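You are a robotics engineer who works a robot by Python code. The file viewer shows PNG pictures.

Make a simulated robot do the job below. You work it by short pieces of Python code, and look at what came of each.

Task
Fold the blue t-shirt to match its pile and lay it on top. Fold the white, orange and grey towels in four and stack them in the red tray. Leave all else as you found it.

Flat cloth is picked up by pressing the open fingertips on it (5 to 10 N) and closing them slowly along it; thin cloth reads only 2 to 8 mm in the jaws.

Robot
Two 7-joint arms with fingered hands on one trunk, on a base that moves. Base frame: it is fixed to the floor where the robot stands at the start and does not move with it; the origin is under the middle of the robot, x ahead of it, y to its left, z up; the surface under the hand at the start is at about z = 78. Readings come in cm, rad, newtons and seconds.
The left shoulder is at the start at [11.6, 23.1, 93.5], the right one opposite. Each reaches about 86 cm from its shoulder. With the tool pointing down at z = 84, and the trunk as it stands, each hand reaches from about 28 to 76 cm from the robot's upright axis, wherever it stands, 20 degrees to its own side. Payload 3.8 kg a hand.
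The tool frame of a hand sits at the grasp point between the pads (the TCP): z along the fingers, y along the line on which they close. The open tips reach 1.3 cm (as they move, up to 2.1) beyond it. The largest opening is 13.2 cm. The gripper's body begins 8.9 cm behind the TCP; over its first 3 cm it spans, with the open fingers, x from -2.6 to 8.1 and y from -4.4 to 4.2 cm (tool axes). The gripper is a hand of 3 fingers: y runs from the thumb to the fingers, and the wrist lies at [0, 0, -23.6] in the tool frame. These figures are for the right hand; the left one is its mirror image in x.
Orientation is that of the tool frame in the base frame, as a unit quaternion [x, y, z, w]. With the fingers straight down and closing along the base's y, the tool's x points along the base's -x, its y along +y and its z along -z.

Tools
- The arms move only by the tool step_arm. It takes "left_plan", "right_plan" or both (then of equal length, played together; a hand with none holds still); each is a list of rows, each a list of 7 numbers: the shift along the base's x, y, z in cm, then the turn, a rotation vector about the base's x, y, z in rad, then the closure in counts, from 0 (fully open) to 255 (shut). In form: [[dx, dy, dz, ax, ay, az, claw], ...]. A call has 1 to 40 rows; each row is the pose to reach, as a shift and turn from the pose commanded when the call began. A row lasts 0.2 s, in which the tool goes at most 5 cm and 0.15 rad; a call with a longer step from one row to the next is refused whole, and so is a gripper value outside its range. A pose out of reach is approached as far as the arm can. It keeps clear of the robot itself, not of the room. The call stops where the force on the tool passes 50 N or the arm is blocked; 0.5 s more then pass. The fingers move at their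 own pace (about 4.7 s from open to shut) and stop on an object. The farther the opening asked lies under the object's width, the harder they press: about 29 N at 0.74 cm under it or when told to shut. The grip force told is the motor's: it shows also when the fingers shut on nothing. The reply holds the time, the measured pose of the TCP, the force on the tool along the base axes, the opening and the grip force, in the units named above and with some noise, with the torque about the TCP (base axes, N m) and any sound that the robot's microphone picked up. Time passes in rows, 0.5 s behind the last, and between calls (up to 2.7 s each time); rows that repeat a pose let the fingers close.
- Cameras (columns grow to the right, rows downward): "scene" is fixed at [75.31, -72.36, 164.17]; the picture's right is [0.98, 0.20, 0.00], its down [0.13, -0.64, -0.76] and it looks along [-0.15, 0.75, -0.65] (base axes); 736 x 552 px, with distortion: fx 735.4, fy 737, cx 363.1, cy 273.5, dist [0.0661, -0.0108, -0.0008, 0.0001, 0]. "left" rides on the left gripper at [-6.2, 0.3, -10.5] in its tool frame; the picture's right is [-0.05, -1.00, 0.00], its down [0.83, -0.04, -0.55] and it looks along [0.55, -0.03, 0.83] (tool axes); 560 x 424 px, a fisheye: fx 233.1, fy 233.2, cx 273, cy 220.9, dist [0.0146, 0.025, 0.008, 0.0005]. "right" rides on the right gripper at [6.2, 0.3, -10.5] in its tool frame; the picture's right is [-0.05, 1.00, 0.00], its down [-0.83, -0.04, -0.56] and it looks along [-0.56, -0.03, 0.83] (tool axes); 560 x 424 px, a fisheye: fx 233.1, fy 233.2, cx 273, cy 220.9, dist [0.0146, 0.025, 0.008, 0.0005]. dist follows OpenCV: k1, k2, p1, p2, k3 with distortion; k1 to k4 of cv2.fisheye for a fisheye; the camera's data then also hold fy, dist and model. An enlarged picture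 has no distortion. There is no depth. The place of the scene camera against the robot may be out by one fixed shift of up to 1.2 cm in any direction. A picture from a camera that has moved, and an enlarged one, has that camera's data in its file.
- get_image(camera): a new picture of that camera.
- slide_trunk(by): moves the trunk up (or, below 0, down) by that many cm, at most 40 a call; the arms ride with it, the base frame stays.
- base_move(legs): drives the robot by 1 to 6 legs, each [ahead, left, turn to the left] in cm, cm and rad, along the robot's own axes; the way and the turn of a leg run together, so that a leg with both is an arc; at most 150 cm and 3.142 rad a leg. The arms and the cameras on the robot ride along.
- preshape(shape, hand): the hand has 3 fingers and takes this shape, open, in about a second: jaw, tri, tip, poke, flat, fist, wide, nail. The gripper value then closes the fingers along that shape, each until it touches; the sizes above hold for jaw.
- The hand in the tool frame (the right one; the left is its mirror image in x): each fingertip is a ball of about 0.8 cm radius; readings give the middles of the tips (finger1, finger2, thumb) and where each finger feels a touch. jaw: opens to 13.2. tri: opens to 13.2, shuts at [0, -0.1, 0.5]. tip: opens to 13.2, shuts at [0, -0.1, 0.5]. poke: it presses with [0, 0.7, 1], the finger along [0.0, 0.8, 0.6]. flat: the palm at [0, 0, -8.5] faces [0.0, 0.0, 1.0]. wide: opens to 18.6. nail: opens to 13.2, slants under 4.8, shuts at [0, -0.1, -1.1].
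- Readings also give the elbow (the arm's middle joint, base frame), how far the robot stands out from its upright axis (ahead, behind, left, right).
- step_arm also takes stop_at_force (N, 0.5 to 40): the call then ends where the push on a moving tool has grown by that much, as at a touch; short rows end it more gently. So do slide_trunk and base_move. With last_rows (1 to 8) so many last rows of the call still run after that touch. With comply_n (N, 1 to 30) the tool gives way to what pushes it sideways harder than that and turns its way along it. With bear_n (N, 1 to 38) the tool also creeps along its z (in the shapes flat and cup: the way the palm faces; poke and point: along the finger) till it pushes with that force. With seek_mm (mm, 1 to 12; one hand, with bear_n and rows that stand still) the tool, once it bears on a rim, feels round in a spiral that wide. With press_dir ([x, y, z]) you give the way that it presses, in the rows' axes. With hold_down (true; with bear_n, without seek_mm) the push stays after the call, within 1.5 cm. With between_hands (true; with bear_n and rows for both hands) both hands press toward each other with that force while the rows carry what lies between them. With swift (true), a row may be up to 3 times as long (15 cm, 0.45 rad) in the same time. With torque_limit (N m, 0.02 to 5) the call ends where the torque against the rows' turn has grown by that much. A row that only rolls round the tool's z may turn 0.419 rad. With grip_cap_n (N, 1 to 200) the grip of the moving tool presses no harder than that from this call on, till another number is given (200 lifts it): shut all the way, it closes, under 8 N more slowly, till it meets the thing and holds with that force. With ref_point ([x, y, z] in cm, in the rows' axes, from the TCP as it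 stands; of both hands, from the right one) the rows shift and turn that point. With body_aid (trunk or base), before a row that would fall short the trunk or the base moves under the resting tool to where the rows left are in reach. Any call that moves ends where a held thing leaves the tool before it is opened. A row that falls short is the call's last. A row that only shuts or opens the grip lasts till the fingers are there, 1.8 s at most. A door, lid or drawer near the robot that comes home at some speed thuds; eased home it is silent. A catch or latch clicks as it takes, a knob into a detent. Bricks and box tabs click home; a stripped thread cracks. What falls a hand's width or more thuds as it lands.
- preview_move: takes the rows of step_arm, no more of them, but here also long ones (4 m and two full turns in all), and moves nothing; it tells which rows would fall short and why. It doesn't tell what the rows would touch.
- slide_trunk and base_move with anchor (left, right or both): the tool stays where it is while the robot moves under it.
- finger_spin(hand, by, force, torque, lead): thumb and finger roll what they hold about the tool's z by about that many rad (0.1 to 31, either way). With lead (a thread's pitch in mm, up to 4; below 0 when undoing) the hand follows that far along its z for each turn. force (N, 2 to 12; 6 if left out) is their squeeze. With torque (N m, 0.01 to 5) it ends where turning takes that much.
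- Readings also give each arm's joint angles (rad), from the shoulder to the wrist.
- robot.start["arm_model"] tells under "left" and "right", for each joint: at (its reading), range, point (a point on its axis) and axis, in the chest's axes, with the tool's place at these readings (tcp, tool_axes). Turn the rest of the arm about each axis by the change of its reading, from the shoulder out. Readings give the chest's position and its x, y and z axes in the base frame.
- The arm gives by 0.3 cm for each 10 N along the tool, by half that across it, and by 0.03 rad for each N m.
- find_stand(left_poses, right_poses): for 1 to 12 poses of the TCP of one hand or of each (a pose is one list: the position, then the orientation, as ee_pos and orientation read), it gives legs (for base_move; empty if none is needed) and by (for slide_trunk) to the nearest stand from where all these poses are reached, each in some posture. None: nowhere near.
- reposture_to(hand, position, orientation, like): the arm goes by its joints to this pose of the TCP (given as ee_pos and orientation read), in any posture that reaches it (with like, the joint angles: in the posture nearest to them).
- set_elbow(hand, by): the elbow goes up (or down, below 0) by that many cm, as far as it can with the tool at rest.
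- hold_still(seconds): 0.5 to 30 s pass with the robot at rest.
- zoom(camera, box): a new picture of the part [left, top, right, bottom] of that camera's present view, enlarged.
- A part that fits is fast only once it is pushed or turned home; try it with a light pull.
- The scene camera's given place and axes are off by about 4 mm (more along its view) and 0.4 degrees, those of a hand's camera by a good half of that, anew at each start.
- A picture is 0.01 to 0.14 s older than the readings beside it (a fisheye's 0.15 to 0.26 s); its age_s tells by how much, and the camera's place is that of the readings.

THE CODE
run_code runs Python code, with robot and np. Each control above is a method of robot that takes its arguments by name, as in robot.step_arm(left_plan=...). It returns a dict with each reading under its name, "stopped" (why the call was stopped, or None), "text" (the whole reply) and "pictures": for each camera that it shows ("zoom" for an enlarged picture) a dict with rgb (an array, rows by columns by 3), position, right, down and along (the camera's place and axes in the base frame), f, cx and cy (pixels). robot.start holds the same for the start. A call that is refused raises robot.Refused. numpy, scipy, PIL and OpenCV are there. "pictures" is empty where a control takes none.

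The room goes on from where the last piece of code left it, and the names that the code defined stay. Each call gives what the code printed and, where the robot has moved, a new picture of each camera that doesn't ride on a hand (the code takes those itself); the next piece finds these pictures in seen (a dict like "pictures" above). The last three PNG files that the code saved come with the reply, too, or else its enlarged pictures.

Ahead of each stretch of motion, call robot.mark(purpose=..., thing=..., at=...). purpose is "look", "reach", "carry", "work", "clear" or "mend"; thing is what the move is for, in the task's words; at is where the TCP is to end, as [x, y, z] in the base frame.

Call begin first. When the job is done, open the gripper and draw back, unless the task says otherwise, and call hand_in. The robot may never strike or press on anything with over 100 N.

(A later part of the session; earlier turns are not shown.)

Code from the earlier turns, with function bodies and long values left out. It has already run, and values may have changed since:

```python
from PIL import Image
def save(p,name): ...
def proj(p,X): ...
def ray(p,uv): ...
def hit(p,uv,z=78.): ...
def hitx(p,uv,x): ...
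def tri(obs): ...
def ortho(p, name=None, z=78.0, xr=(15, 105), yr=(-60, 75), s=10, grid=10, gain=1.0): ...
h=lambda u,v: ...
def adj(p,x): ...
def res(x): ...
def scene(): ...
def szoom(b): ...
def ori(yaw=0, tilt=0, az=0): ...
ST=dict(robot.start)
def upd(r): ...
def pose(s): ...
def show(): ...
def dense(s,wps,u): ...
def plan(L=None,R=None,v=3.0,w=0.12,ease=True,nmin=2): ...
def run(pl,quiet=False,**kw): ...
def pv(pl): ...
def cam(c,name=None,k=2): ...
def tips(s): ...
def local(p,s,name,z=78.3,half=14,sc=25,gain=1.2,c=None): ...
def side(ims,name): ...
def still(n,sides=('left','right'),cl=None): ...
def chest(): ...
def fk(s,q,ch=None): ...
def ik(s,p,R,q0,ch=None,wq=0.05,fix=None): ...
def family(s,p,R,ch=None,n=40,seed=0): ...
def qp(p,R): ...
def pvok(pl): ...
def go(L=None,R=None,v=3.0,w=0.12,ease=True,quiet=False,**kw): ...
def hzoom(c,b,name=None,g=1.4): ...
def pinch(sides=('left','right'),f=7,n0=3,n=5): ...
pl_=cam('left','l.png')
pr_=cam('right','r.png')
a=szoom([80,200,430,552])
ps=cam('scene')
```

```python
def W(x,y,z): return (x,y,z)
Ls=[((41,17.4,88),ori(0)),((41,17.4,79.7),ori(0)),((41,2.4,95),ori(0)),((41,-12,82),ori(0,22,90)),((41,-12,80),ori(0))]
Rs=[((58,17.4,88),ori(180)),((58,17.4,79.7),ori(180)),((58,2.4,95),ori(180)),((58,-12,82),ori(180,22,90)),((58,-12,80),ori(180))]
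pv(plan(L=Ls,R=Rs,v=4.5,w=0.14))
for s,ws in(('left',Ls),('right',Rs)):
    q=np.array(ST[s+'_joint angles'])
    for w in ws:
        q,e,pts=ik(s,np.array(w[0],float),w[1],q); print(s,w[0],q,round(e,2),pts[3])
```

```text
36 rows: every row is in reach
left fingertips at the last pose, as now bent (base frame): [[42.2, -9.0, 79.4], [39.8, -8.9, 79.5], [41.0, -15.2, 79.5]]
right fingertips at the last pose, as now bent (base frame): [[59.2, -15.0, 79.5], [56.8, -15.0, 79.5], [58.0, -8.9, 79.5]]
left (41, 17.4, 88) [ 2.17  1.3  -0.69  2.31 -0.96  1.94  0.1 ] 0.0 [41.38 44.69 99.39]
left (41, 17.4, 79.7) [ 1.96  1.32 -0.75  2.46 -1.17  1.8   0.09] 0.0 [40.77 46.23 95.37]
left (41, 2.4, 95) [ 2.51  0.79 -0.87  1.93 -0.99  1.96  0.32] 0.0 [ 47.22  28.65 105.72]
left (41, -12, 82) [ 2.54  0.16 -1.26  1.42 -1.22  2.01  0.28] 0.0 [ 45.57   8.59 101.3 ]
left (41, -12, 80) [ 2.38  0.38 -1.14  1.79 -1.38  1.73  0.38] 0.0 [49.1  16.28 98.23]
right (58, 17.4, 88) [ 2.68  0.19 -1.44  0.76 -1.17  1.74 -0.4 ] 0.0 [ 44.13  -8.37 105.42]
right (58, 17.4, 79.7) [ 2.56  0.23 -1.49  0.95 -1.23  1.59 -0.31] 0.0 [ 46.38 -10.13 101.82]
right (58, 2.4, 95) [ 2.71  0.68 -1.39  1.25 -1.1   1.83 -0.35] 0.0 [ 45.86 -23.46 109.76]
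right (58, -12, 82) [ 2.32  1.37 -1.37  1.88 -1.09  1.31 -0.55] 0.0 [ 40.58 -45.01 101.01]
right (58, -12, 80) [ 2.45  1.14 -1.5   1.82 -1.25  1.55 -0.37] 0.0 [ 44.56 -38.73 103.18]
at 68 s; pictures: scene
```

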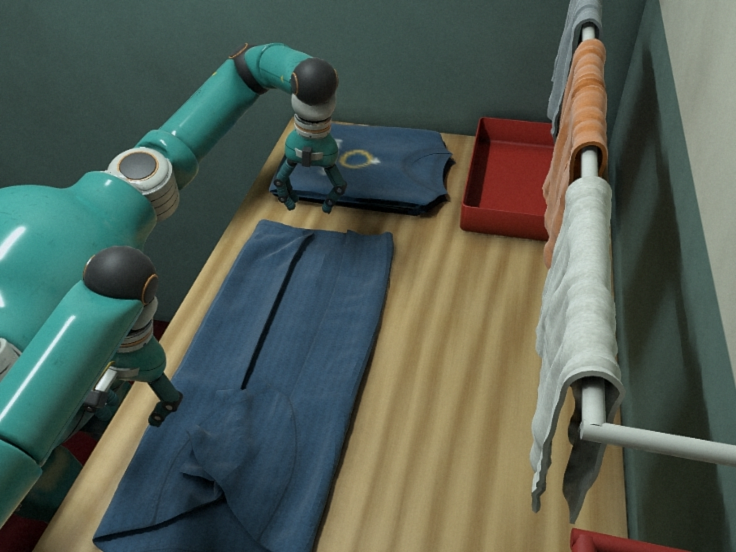

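```python
robot.mark(purpose='reach',thing='blue t-shirt, hem',at=[38.5,31.5,84])
go(L=[((40.5,17.5,85),ori(0),165)],R=[((50,-4,88),ori(130),165),((58,17.5,85),ori(180),165)][1:],v=3.5,w=0.13)
r=upd(robot.base_move(legs=[[-2,14,0]])); show()
pl_=cam('left','l.png'); pr_=cam('right','r.png')
side([local(pl_,'left',None,z=78.7),local(pr_,'right',None,z=78.7)],'a.png')
```

```text
t 71.1 stopped None base [5.99, 0.04, 0.002] chest [13.27, 0.06, 92.32] out [61.0, 30.0, 53.0, 31.0]
  left [40.52, 17.48, 84.97] z [-0.01 -0.   -1.  ] y [-0.  1.  0.] F [0.4, 0.2, -0.2] open 4.43 grip 0.2 
     elbow [40.09, 46.0, 99.6] q [2.168, 1.363, -0.799, 2.388, -1.004, 1.824, 0.072] tips [[-1.14, 2.99, 0.58], [1.26, 3.03, 0.48], [0.04, -3.25, 0.47]]
  right [57.98, 17.53, 84.95] z [-0. -0. -1.] y [-0.01 -1.    0.  ] F [-0.4, -0.6, -0.1] open 4.62 grip 0.1 
     elbow [45.49, -8.88, 102.61] q [2.576, 0.19, -1.312, 0.831, -1.332, 1.754, -0.337] tips [[1.22, 3.1, 0.51], [-1.23, 3.07, 0.52], [0.01, -3.23, 0.43]]
t 73.2 stopped None base [4.33, 13.82, -0.001] chest [11.26, 13.86, 92.31] out [61.0, 30.0, 53.0, 31.0]
  left [38.55, 31.23, 84.98] z [-0.01 -0.   -1.  ] y [-0.  1.  0.] F [0.2, 0.2, -0.2] open 4.43 grip 0.0 
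     elbow [38.09, 59.7, 99.6] q [2.168, 1.363, -0.799, 2.388, -1.004, 1.824, 0.073] tips [[-1.14, 2.99, 0.58], [1.26, 3.03, 0.48], [0.04, -3.25, 0.47]]
  right [56.05, 31.17, 84.93] z [-0. -0. -1.] y [-0.01 -1.    0.  ] F [-0.4, -0.4, 0.0] open 4.62 grip 0.2 
     elbow [43.61, 4.69, 102.61] q [2.576, 0.194, -1.312, 0.836, -1.333, 1.752, -0.333] tips [[1.22, 3.1, 0.51], [-1.23, 3.07, 0.52], [0.01, -3.23, 0.43]]
at 73 s; pictures: scene, l.png, r.png, a.png
```

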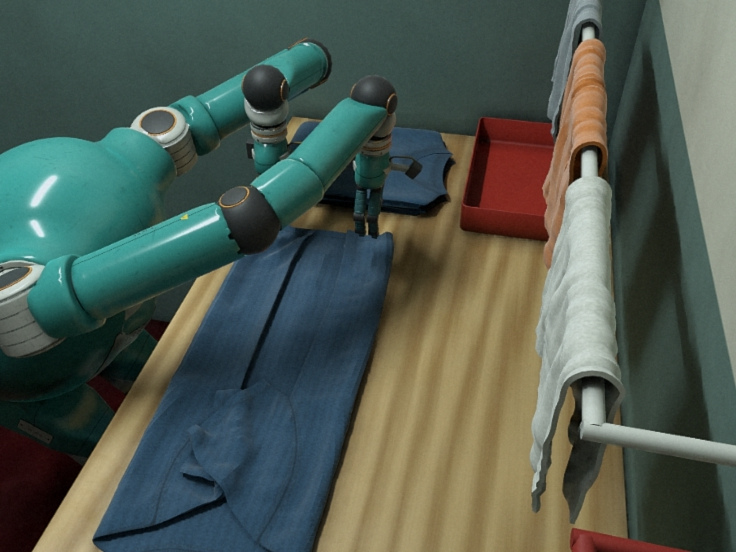

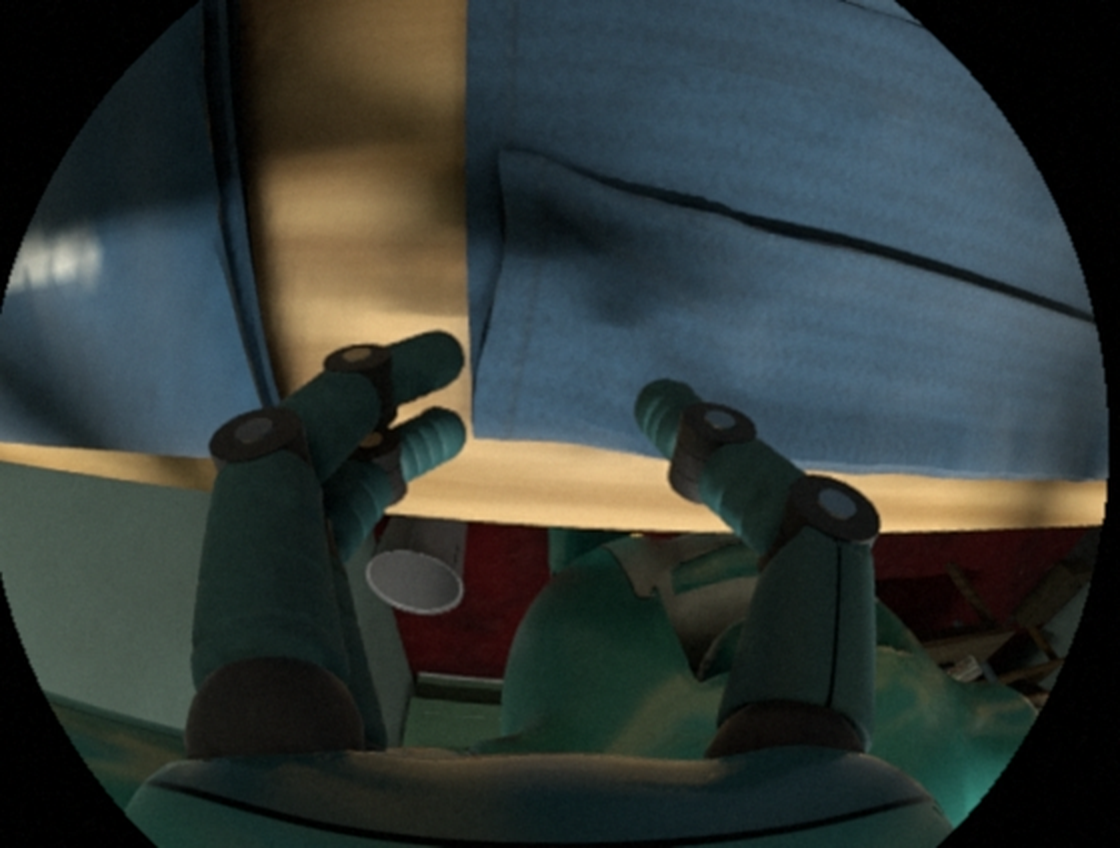

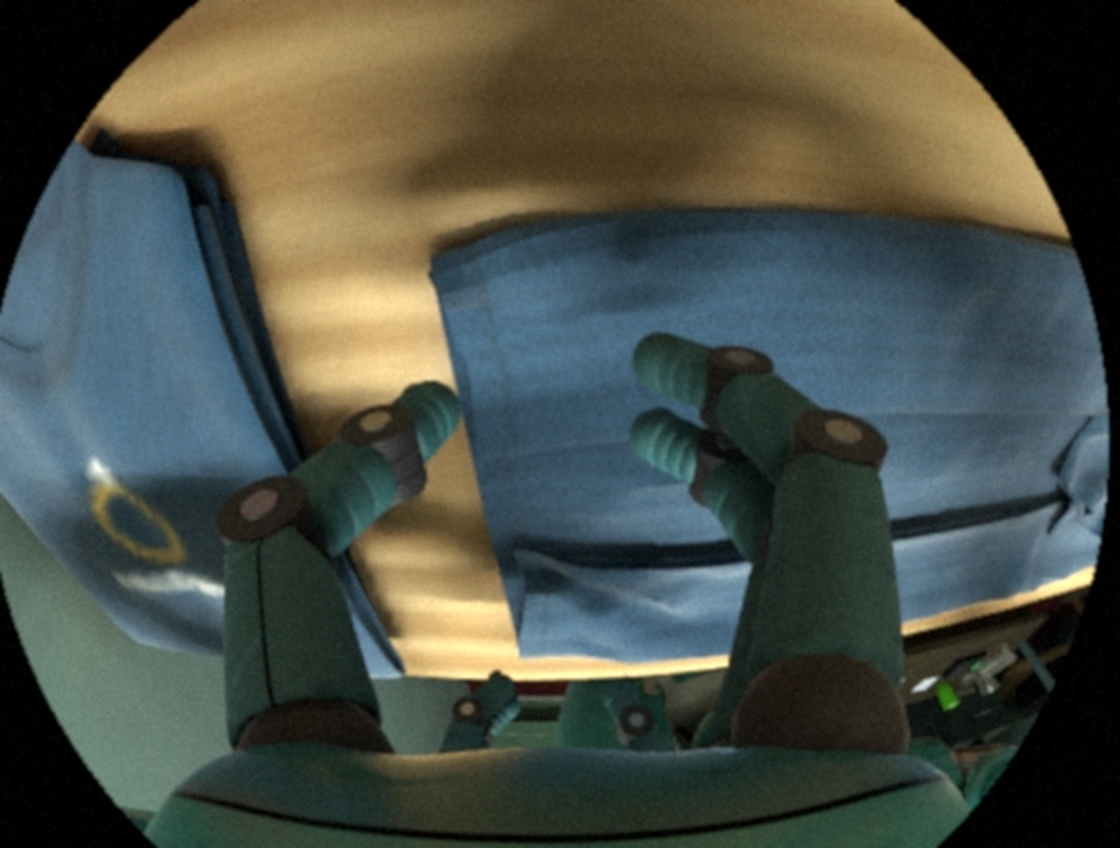

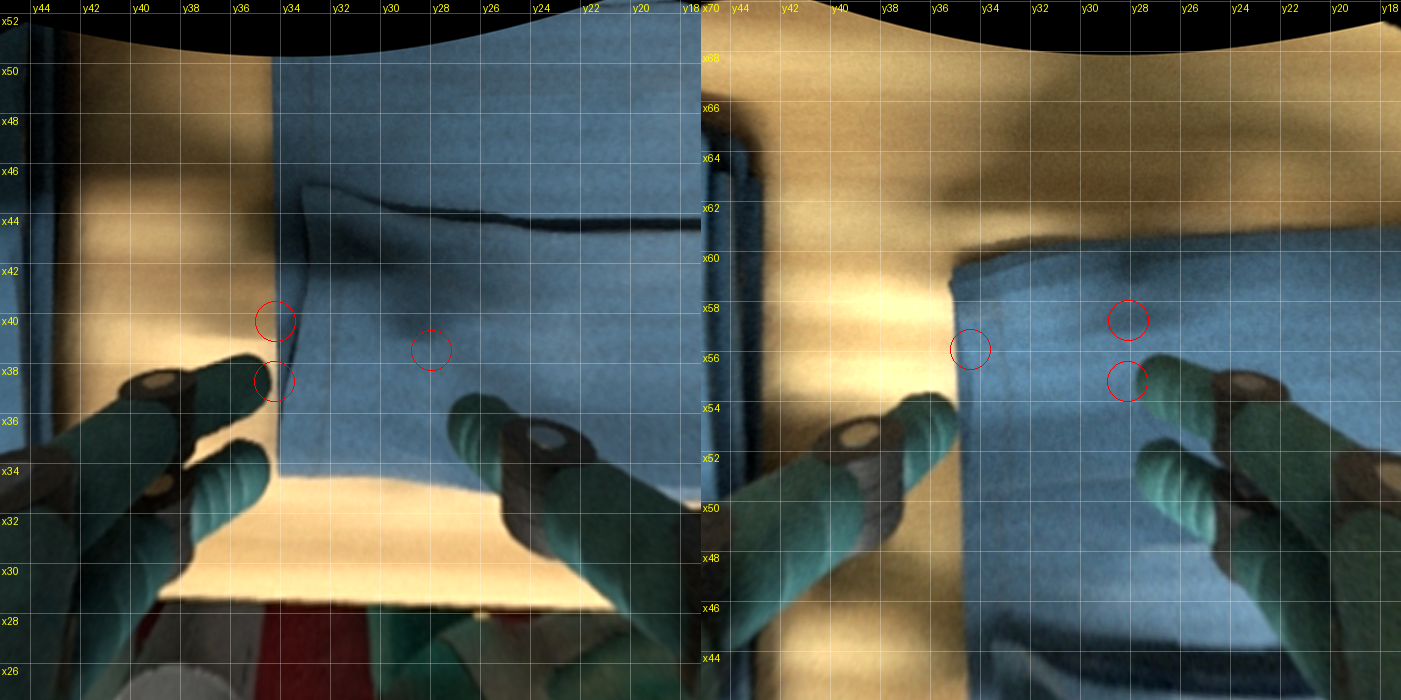

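```python
go(L=[((38.3,31.35,80.1),ori(0,2,-90))],R=[((55.9,31.6,80.1),ori(180,2,-90))],v=1.5,stop_at_force=5)
robot.mark(purpose='work',thing='blue t-shirt, pinch the hem',at=[38.3,31.4,79.6])
pinch()
pl_=cam('left','l.png'); pr_=cam('right','r.png')
```

```text
t 75.6 stopped None base [4.32, 13.85, -0.001] chest [11.26, 13.87, 92.31] out [61.0, 30.0, 55.0, 31.0]
  left [38.31, 31.43, 80.13] z [ 0.   -0.04 -1.  ] y [-0.    1.   -0.04] F [0.3, 0.2, -0.2] open 4.43 grip 0.1 
     elbow [36.91, 61.39, 97.31] q [2.021, 1.414, -0.808, 2.489, -1.131, 1.71, 0.047] tips [[-1.14, 2.99, 0.58], [1.26, 3.03, 0.48], [0.04, -3.25, 0.47]]
  right [55.89, 31.7, 80.13] z [ 0.   -0.03 -1.  ] y [ 0.   -1.    0.03] F [-0.3, -0.6, -0.1] open 4.62 grip 0.2 
     elbow [44.22, 5.0, 100.2] q [2.508, 0.173, -1.353, 0.883, -1.37, 1.695, -0.309] tips [[1.22, 3.1, 0.51], [-1.23, 3.07, 0.52], [0.01, -3.23, 0.43]]
t 79.7 stopped None base [4.32, 13.85, -0.001] chest [11.2, 13.82, 92.33] out [61.0, 30.0, 55.0, 31.0]
  left [38.25, 31.25, 79.56] z [ 0.   -0.04 -1.  ] y [ 0.    1.   -0.04] F [-0.3, -1.0, 7.4] open 0.73 grip 28.5 
     elbow [37.01, 61.49, 96.89] q [2.002, 1.412, -0.812, 2.498, -1.152, 1.698, 0.045] tips [[-1.27, 0.19, 0.37], [1.19, 0.24, 0.46], [0.03, -1.82, 0.29]]
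  right [55.9, 31.53, 79.42] z [ 0.01 -0.03 -1.  ] y [-0.   -1.    0.03] F [0.1, -0.3, 5.1] open 0.64 grip 29.2 
     elbow [44.32, 4.9, 99.83] q [2.498, 0.173, -1.36, 0.894, -1.379, 1.688, -0.302] tips [[1.27, 1.18, 0.43], [-1.16, 1.18, 0.5], [0.0, -0.78, 0.28]]
at 80 s; pictures: scene, l.png, r.png
```

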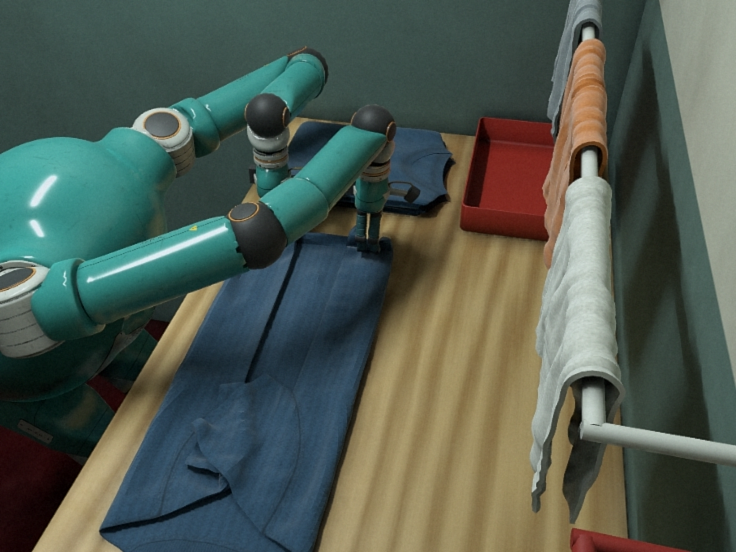

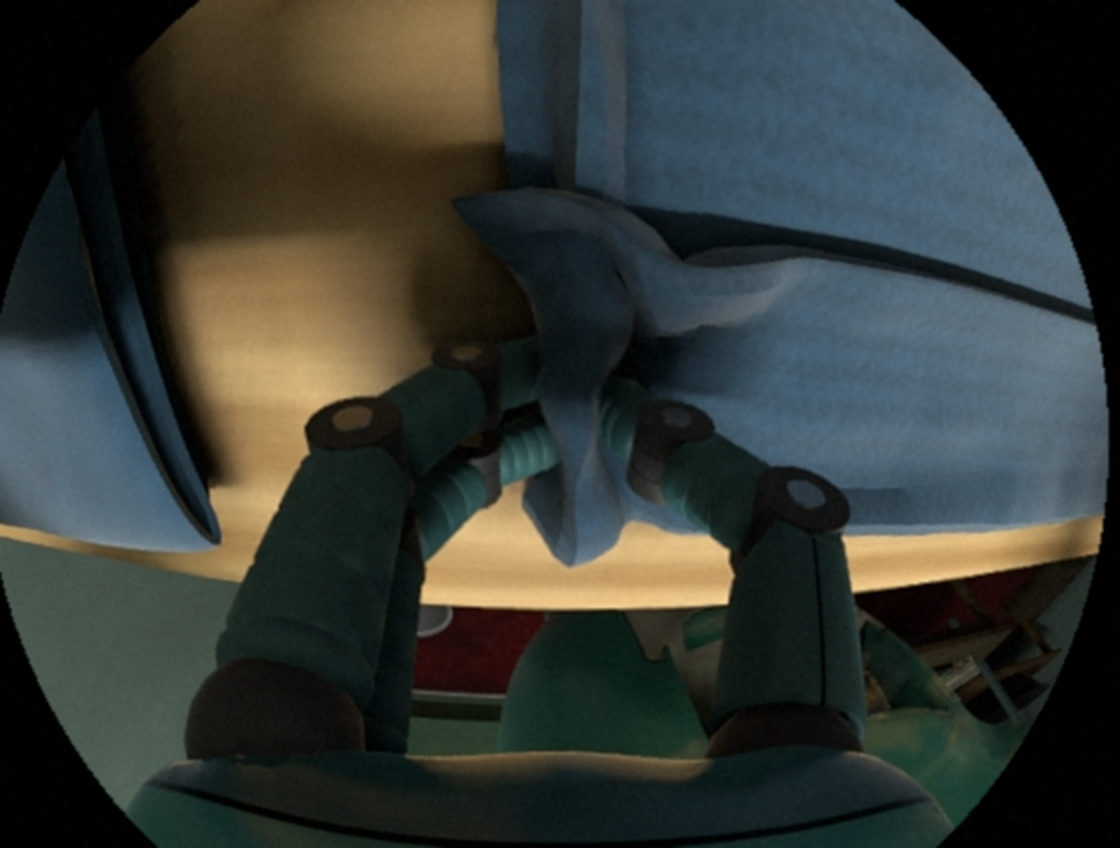

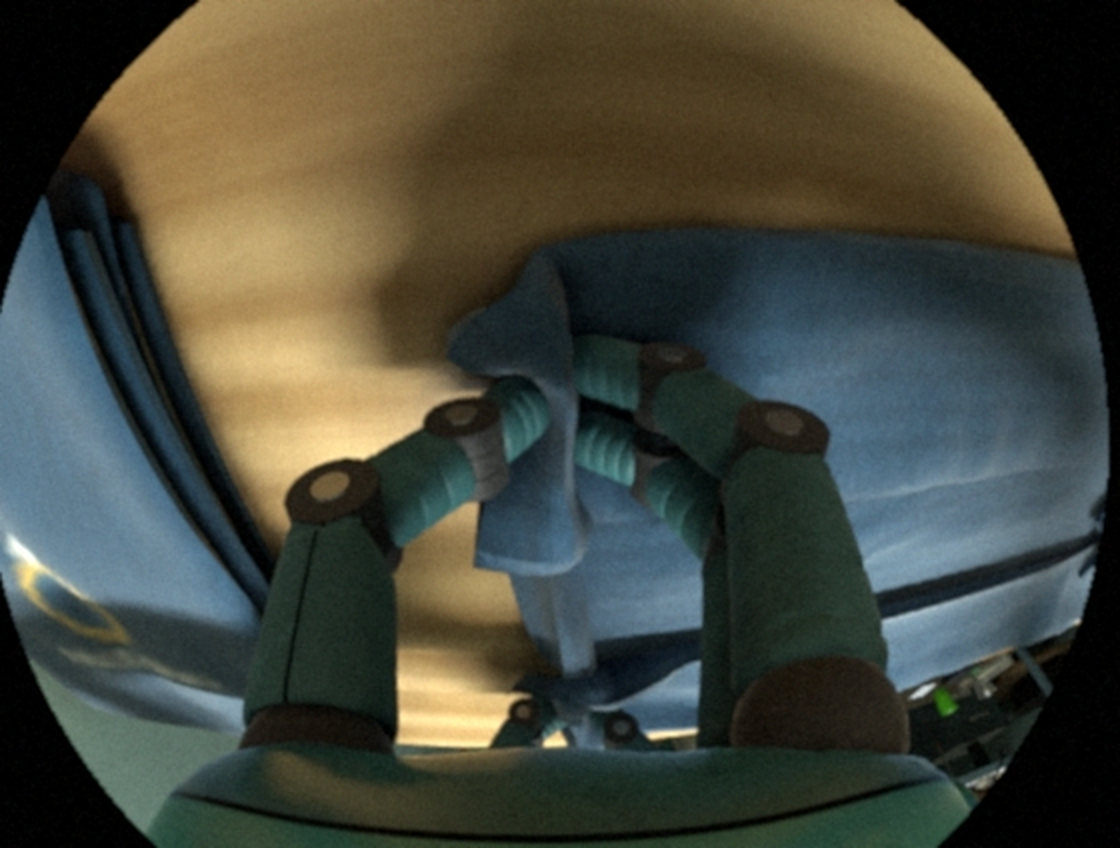

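```python
robot.mark(purpose='work',thing='blue t-shirt, fold hem up to the shoulders',at=[38,-25.5,82])
go(L=[((38.2,28.8,84.5),ori(0)),((38.1,18,94.5),ori(0,5,90))],R=[((55.9,29,84.5),ori(180)),((55.9,18.2,94.5),ori(180,5,90))],v=2.5)
pl_=cam('left','l.png'); pr_=cam('right','r.png')
```

```text
t 82.5 stopped None base [4.32, 13.85, -0.001] chest [11.27, 13.87, 92.31] out [61.0, 30.0, 37.0, 31.0]
  left [38.11, 18.12, 94.26] z [ 0.    0.09 -1.  ] y [-0.    1.    0.09] F [0.2, 0.3, -0.4] open 0.72 grip 29.1 
     elbow [42.79, 44.29, 109.71] q [2.67, 0.883, -1.094, 1.974, -0.894, 1.876, 0.255] tips [[-1.27, 0.19, 0.37], [1.21, 0.21, 0.55], [0.03, -1.82, 0.29]]
  right [55.93, 18.22, 94.14] z [-0.01  0.09 -1.  ] y [-0.   -1.   -0.09] F [-0.4, -0.6, -0.2] open 0.64 grip 28.9 
     elbow [45.59, -9.41, 106.42] q [2.58, 0.651, -1.178, 1.267, -1.22, 1.85, -0.279] tips [[1.2, 1.29, 0.43], [-1.21, 1.27, 0.35], [0.03, -0.77, 0.3]]
at 83 s; pictures: scene, l.png, r.png
```

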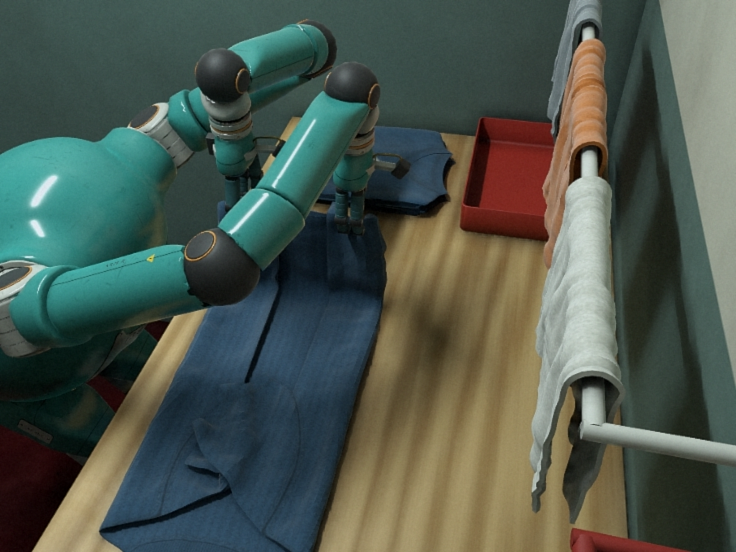

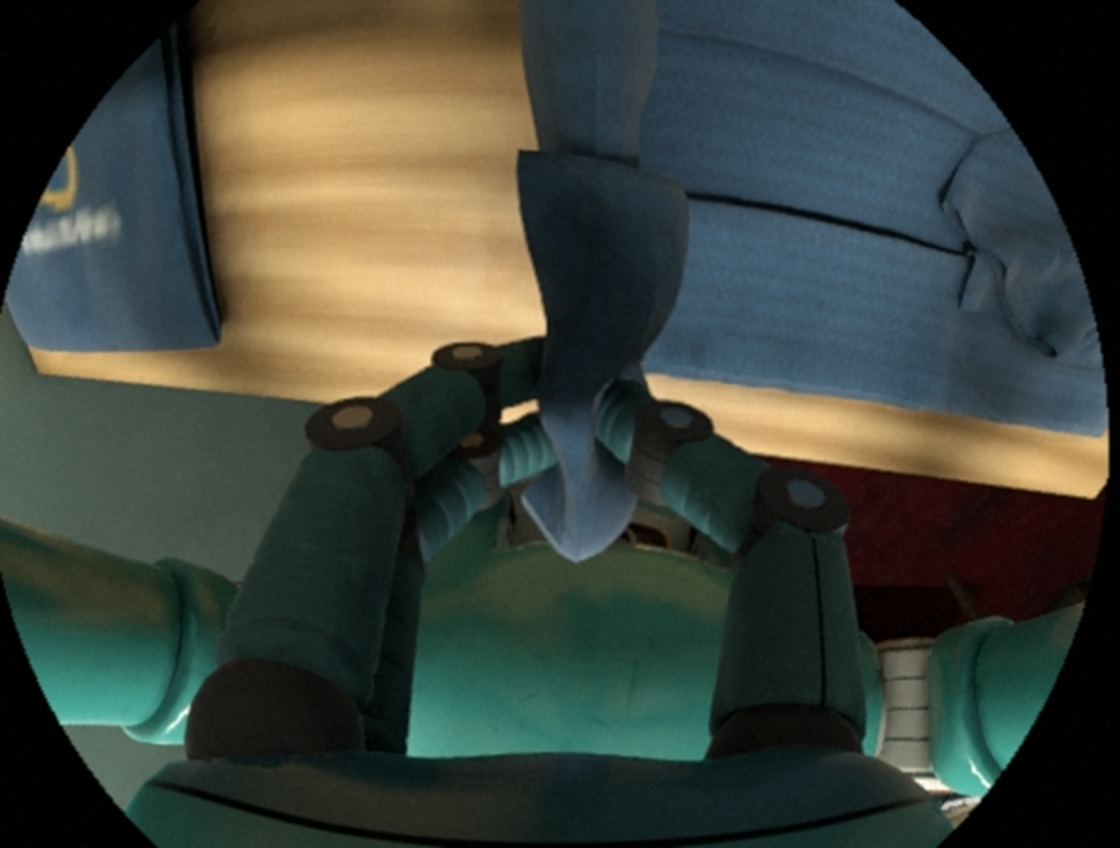

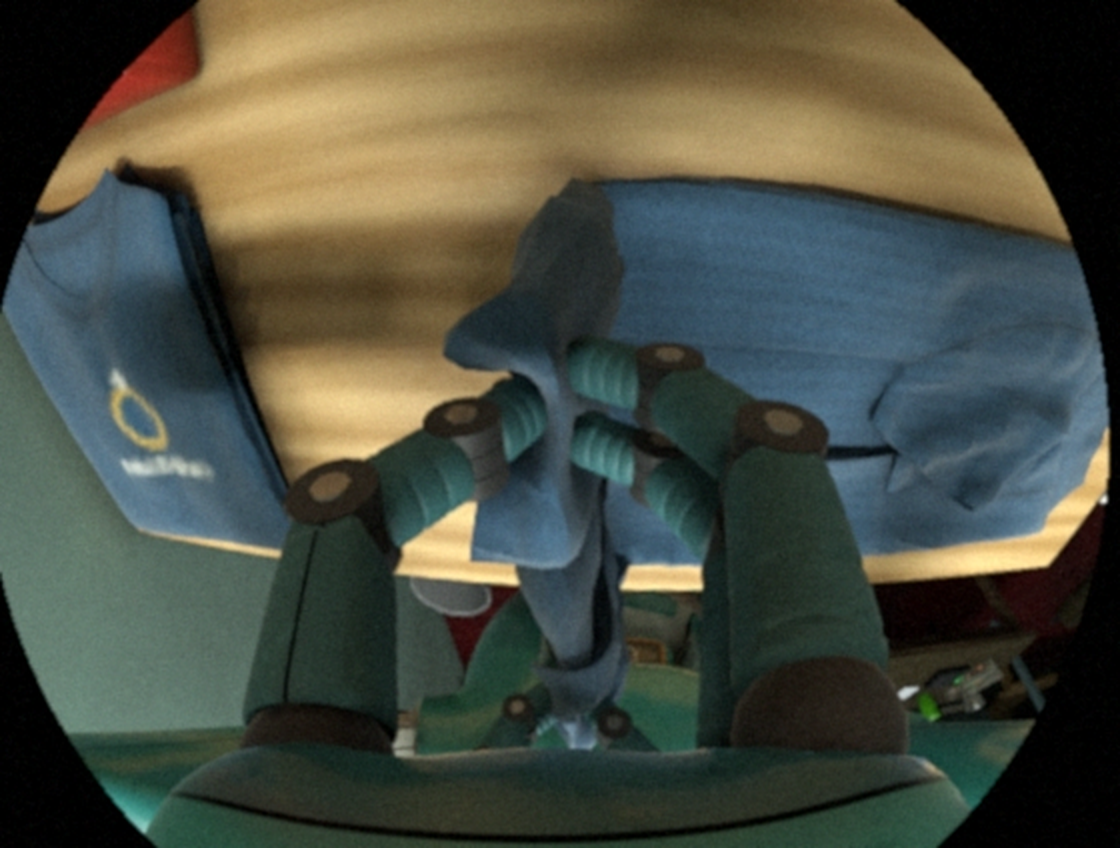

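```python
r=upd(robot.base_move(legs=[[0,-29,0]])); show()
go(L=[((38.2,-19.5,88.5),ori(0,14,90)),((38.2,-24.3,83.2),ori(0,22,90))],R=[((55.9,-19.4,88.5),ori(180,14,90)),((55.9,-24.2,83.2),ori(180,22,90))],v=2.2)
pl_=cam('left','l.png'); pr_=cam('right','r.png')
side([local(pl_,'left',None,z=78.9),local(pr_,'right',None,z=78.9)],'a.png')
```

```text
t 85.8 stopped None base [4.19, -15.08, 0.004] chest [11.35, -15.55, 92.3] out [61.0, 30.0, 37.0, 31.0]
  left [38.18, -11.31, 94.24] z [ 0.    0.09 -1.  ] y [-0.    1.    0.09] F [0.1, 0.0, -0.4] open 0.72 grip 29.0 
     elbow [42.91, 14.9, 109.7] q [2.669, 0.883, -1.094, 1.974, -0.894, 1.874, 0.255] tips [[-1.27, 0.19, 0.37], [1.21, 0.21, 0.55], [0.03, -1.82, 0.29]]
  right [55.98, -11.16, 94.12] z [-0.    0.09 -1.  ] y [-0.   -1.   -0.09] F [-0.4, -0.7, -0.1] open 0.64 grip 28.8 
     elbow [45.6, -38.91, 106.39] q [2.58, 0.654, -1.178, 1.278, -1.223, 1.843, -0.274] tips [[1.2, 1.29, 0.43], [-1.21, 1.27, 0.35], [0.03, -0.77, 0.3]]
t 88.3 stopped None base [4.19, -15.04, 0.004] chest [11.33, -15.43, 92.34] out [60.0, 30.0, 30.0, 50.0]
  left [38.27, -24.16, 83.21] z [ 0.    0.37 -0.93] y [0.   0.93 0.37] F [-0.1, 0.6, 0.4] open 0.73 grip 29.4 
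     elbow [43.6, -3.5, 105.79] q [2.655, 0.298, -1.375, 1.581, -1.07, 1.874, 0.283] tips [[-1.21, 0.32, 0.49], [1.17, 0.32, 0.48], [-0.03, -1.68, 0.31]]
  right [55.87, -24.08, 83.18] z [ 0.    0.37 -0.93] y [ 0.   -0.93 -0.37] F [-0.5, -0.2, 0.2] open 0.6 grip 29.2 
     elbow [41.81, -58.0, 97.02] q [2.119, 1.216, -1.025, 1.852, -1.227, 1.477, -0.394] tips [[1.15, 1.14, 0.41], [-1.23, 1.1, 0.41], [0.03, -0.77, 0.3]]
at 88 s; pictures: scene, l.png, r.png, a.png
```

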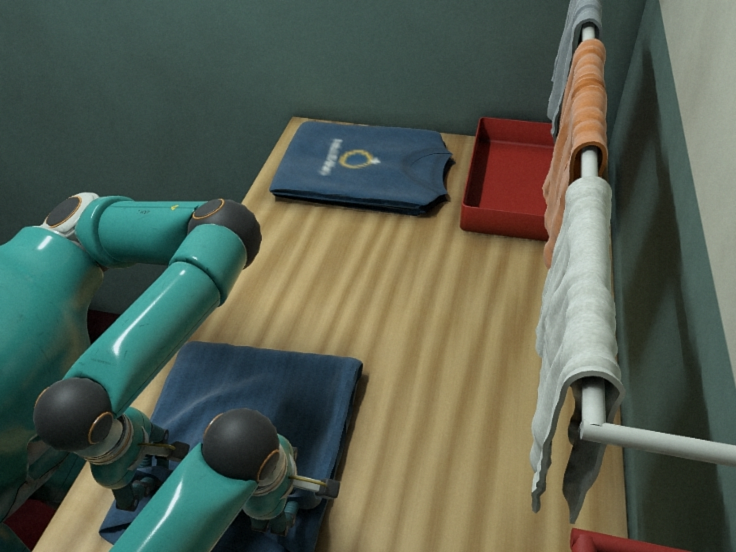

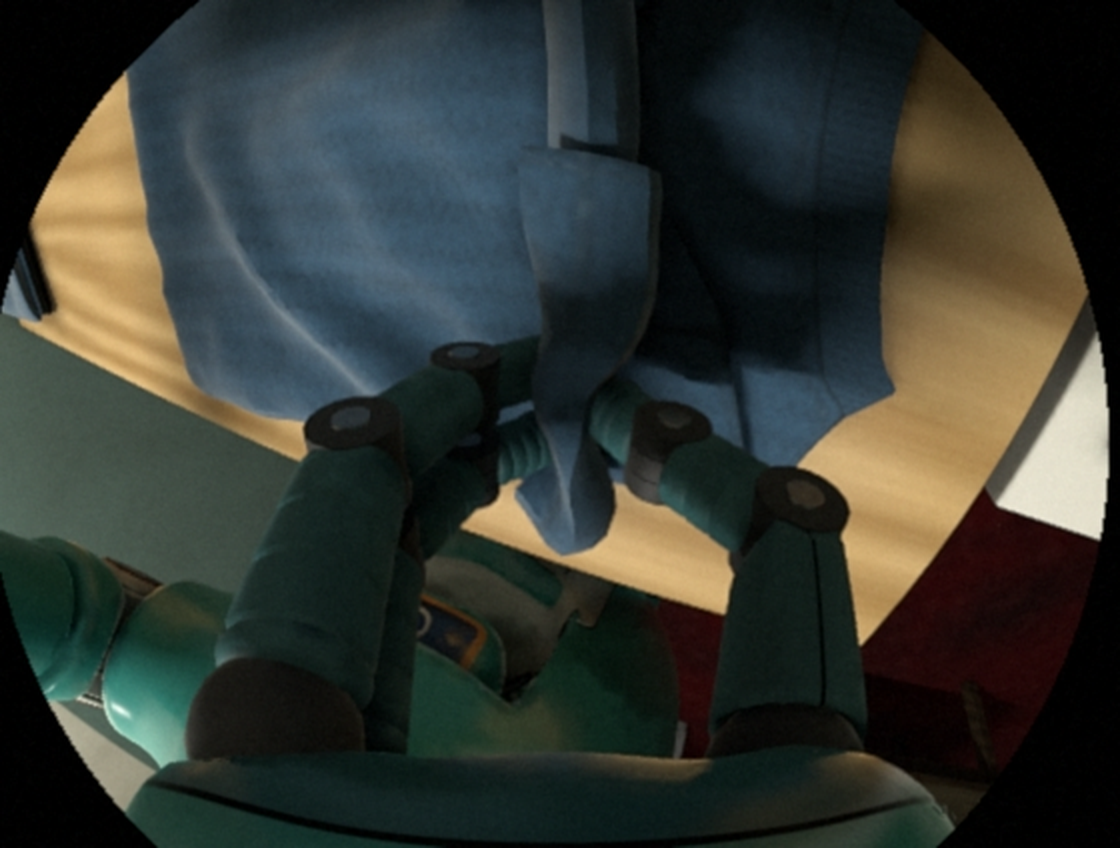

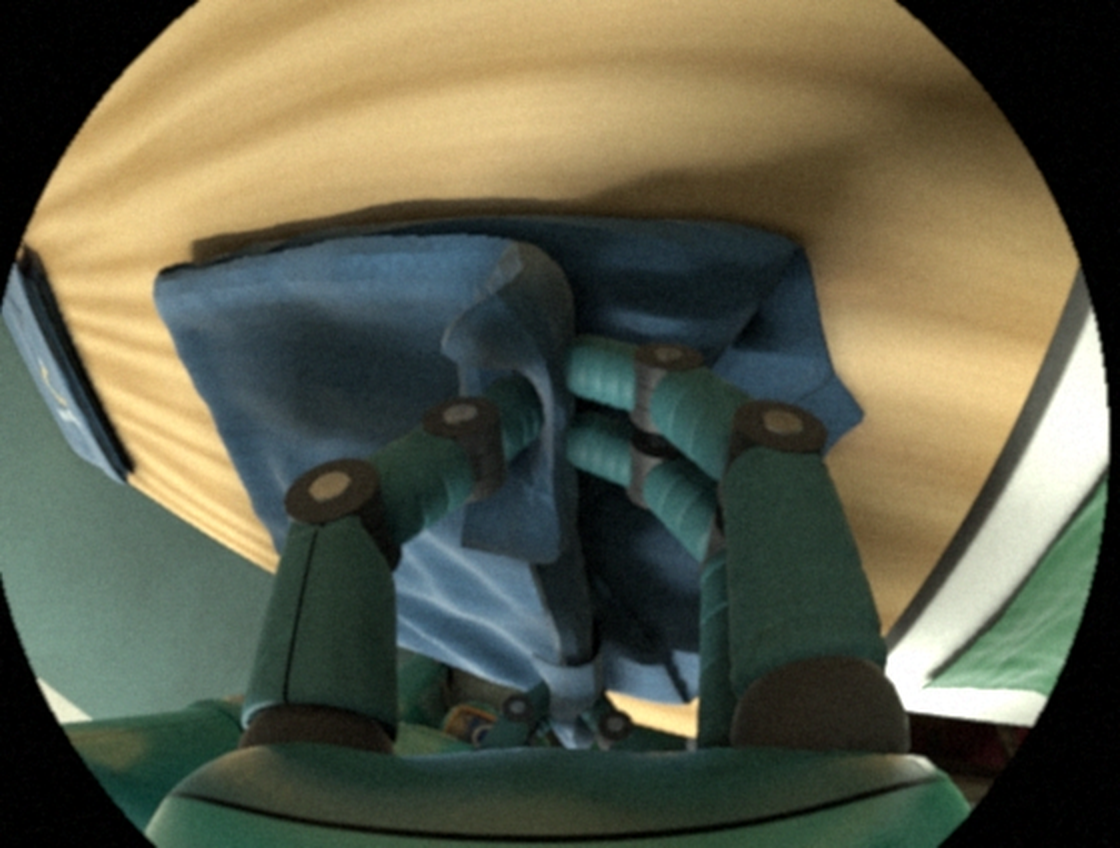

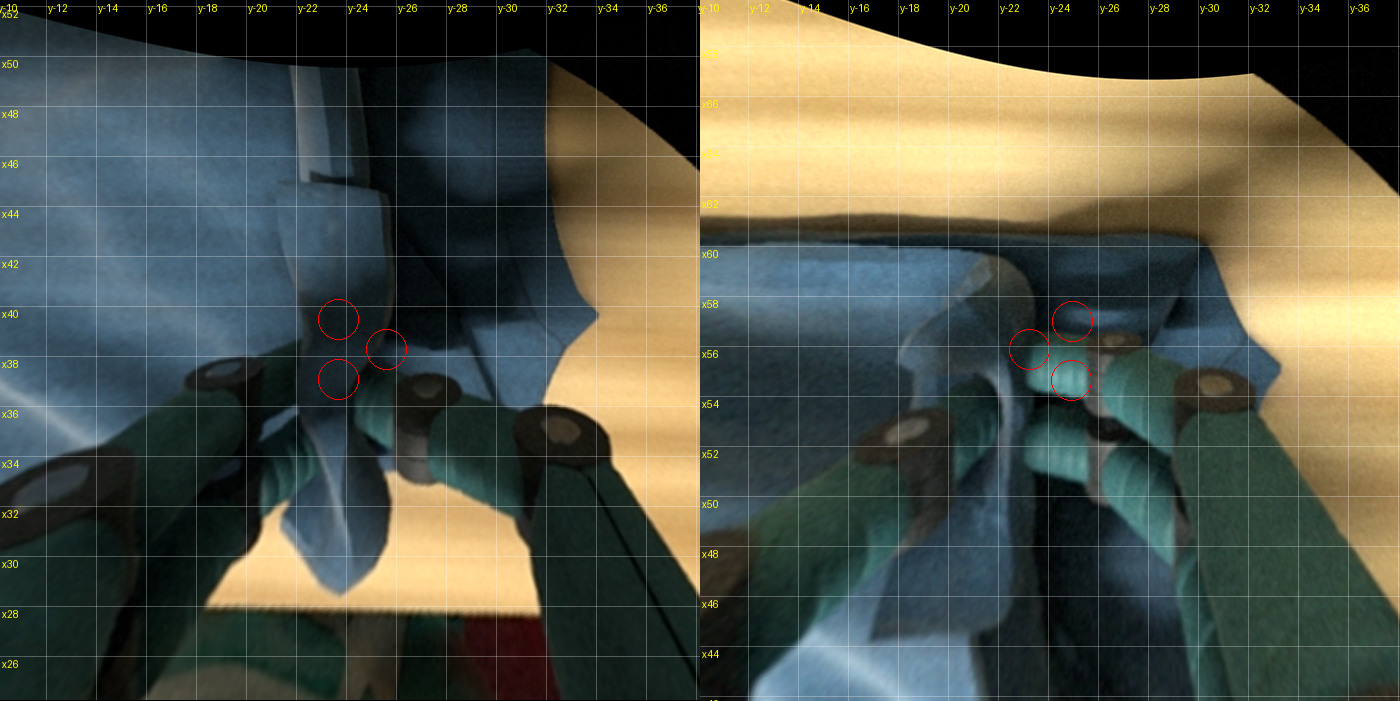

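```python
a=szoom([90,320,400,552]); Image.fromarray(np.clip(a['rgb']*1.4,0,255).astype(np.uint8)).resize((1472,1100),Image.LANCZOS).save('a.png')
ortho(a,'o1.png',z=79.3,xr=(25,70),yr=(-40,15),s=16,grid=5,gain=1.4)
print(tri([(cam('scene'),(360,359)),(pr_,h(157,275))]), hit(pr_,h(192,243),78))
```

```text
(array([59.95,  2.55, 79.96]), [np.float64(0.053007808294559866), np.float64(0.05300780829454696)]) [61.24  0.53 78.  ]
at 88 s; pictures: a.png, o1.png
```

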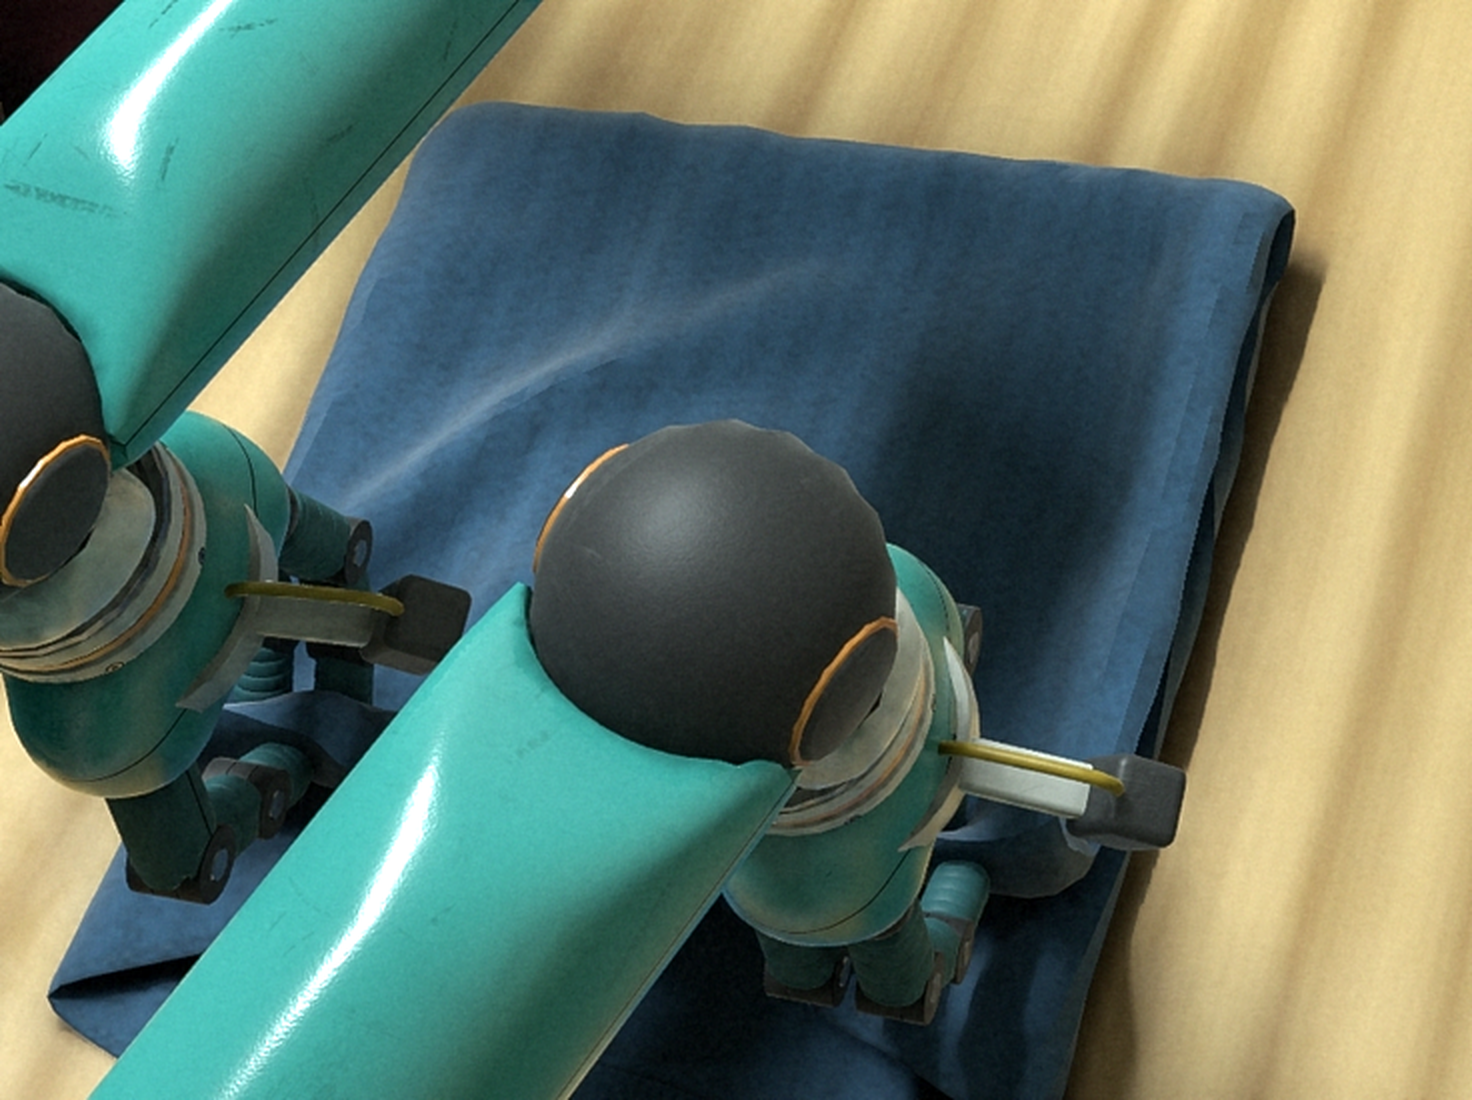

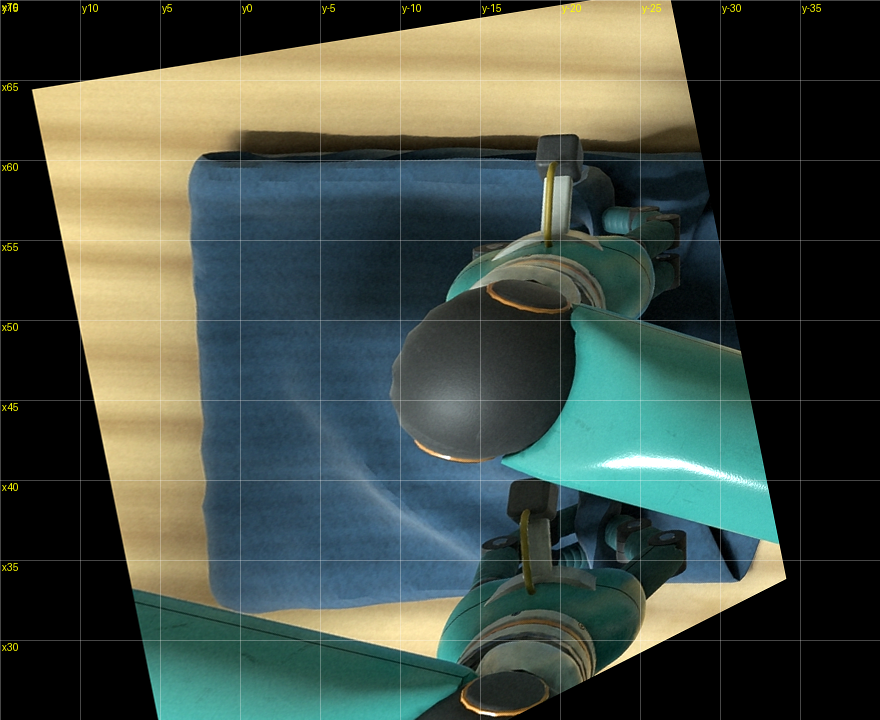

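```python
robot.mark(purpose='work',thing='blue t-shirt, lay the hem flat',at=[38.2,-33.5,84])
go(L=[((38.2,-25.0,82.8),ori(0,13,90),205),((38.2,-25.8,82.5),ori(0,3,-90),165),((38.2,-28.5,81.8),ori(0,6,-90)),((38.2,-34,81.6),),((38.2,-33.5,85),ori(0,0))],
   R=[((55.9,-24.8,82.7),ori(180,13,90),205),((56.1,-25.4,82.3),ori(180,3,-90),165),((56.3,-28.2,81.7),ori(180,6,-90)),((56.3,-33.7,81.5),),((56.3,-33.2,85),ori(180,0))],v=[2,2,1.5,1.5,2])
pl_=cam('left','l.png'); pr_=cam('right','r.png')
side([local(pl_,'left',None,z=79.2),local(pr_,'right',None,z=79.2)],'a.png')
```

```text
t 92.7 stopped None base [4.19, -15.04, 0.004] chest [11.34, -15.45, 92.29] out [61.0, 30.0, 31.0, 49.0]
  left [38.21, -33.63, 85.01] z [-0. -0. -1.] y [-0.  1.  0.] F [0.1, 0.3, -0.3] open 4.64 grip 0.1 
     elbow [43.51, -4.4, 105.31] q [2.635, 0.267, -1.246, 1.501, -1.199, 1.648, 0.272] tips [[-1.18, 3.12, 0.51], [1.14, 3.06, 0.48], [-0.07, -3.24, 0.38]]
  right [56.33, -33.24, 85.03] z [ 0.  0. -1.] y [-0. -1. -0.] F [-0.4, -0.4, 0.0] open 4.63 grip 0.1 
     elbow [40.8, -57.78, 101.4] q [2.334, 1.257, -1.222, 1.785, -1.262, 1.784, -0.464] tips [[1.2, 3.11, 0.4], [-1.2, 3.1, 0.48], [-0.04, -3.32, 0.34]]
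at 93 s; pictures: scene, l.png, r.png, a.png
```

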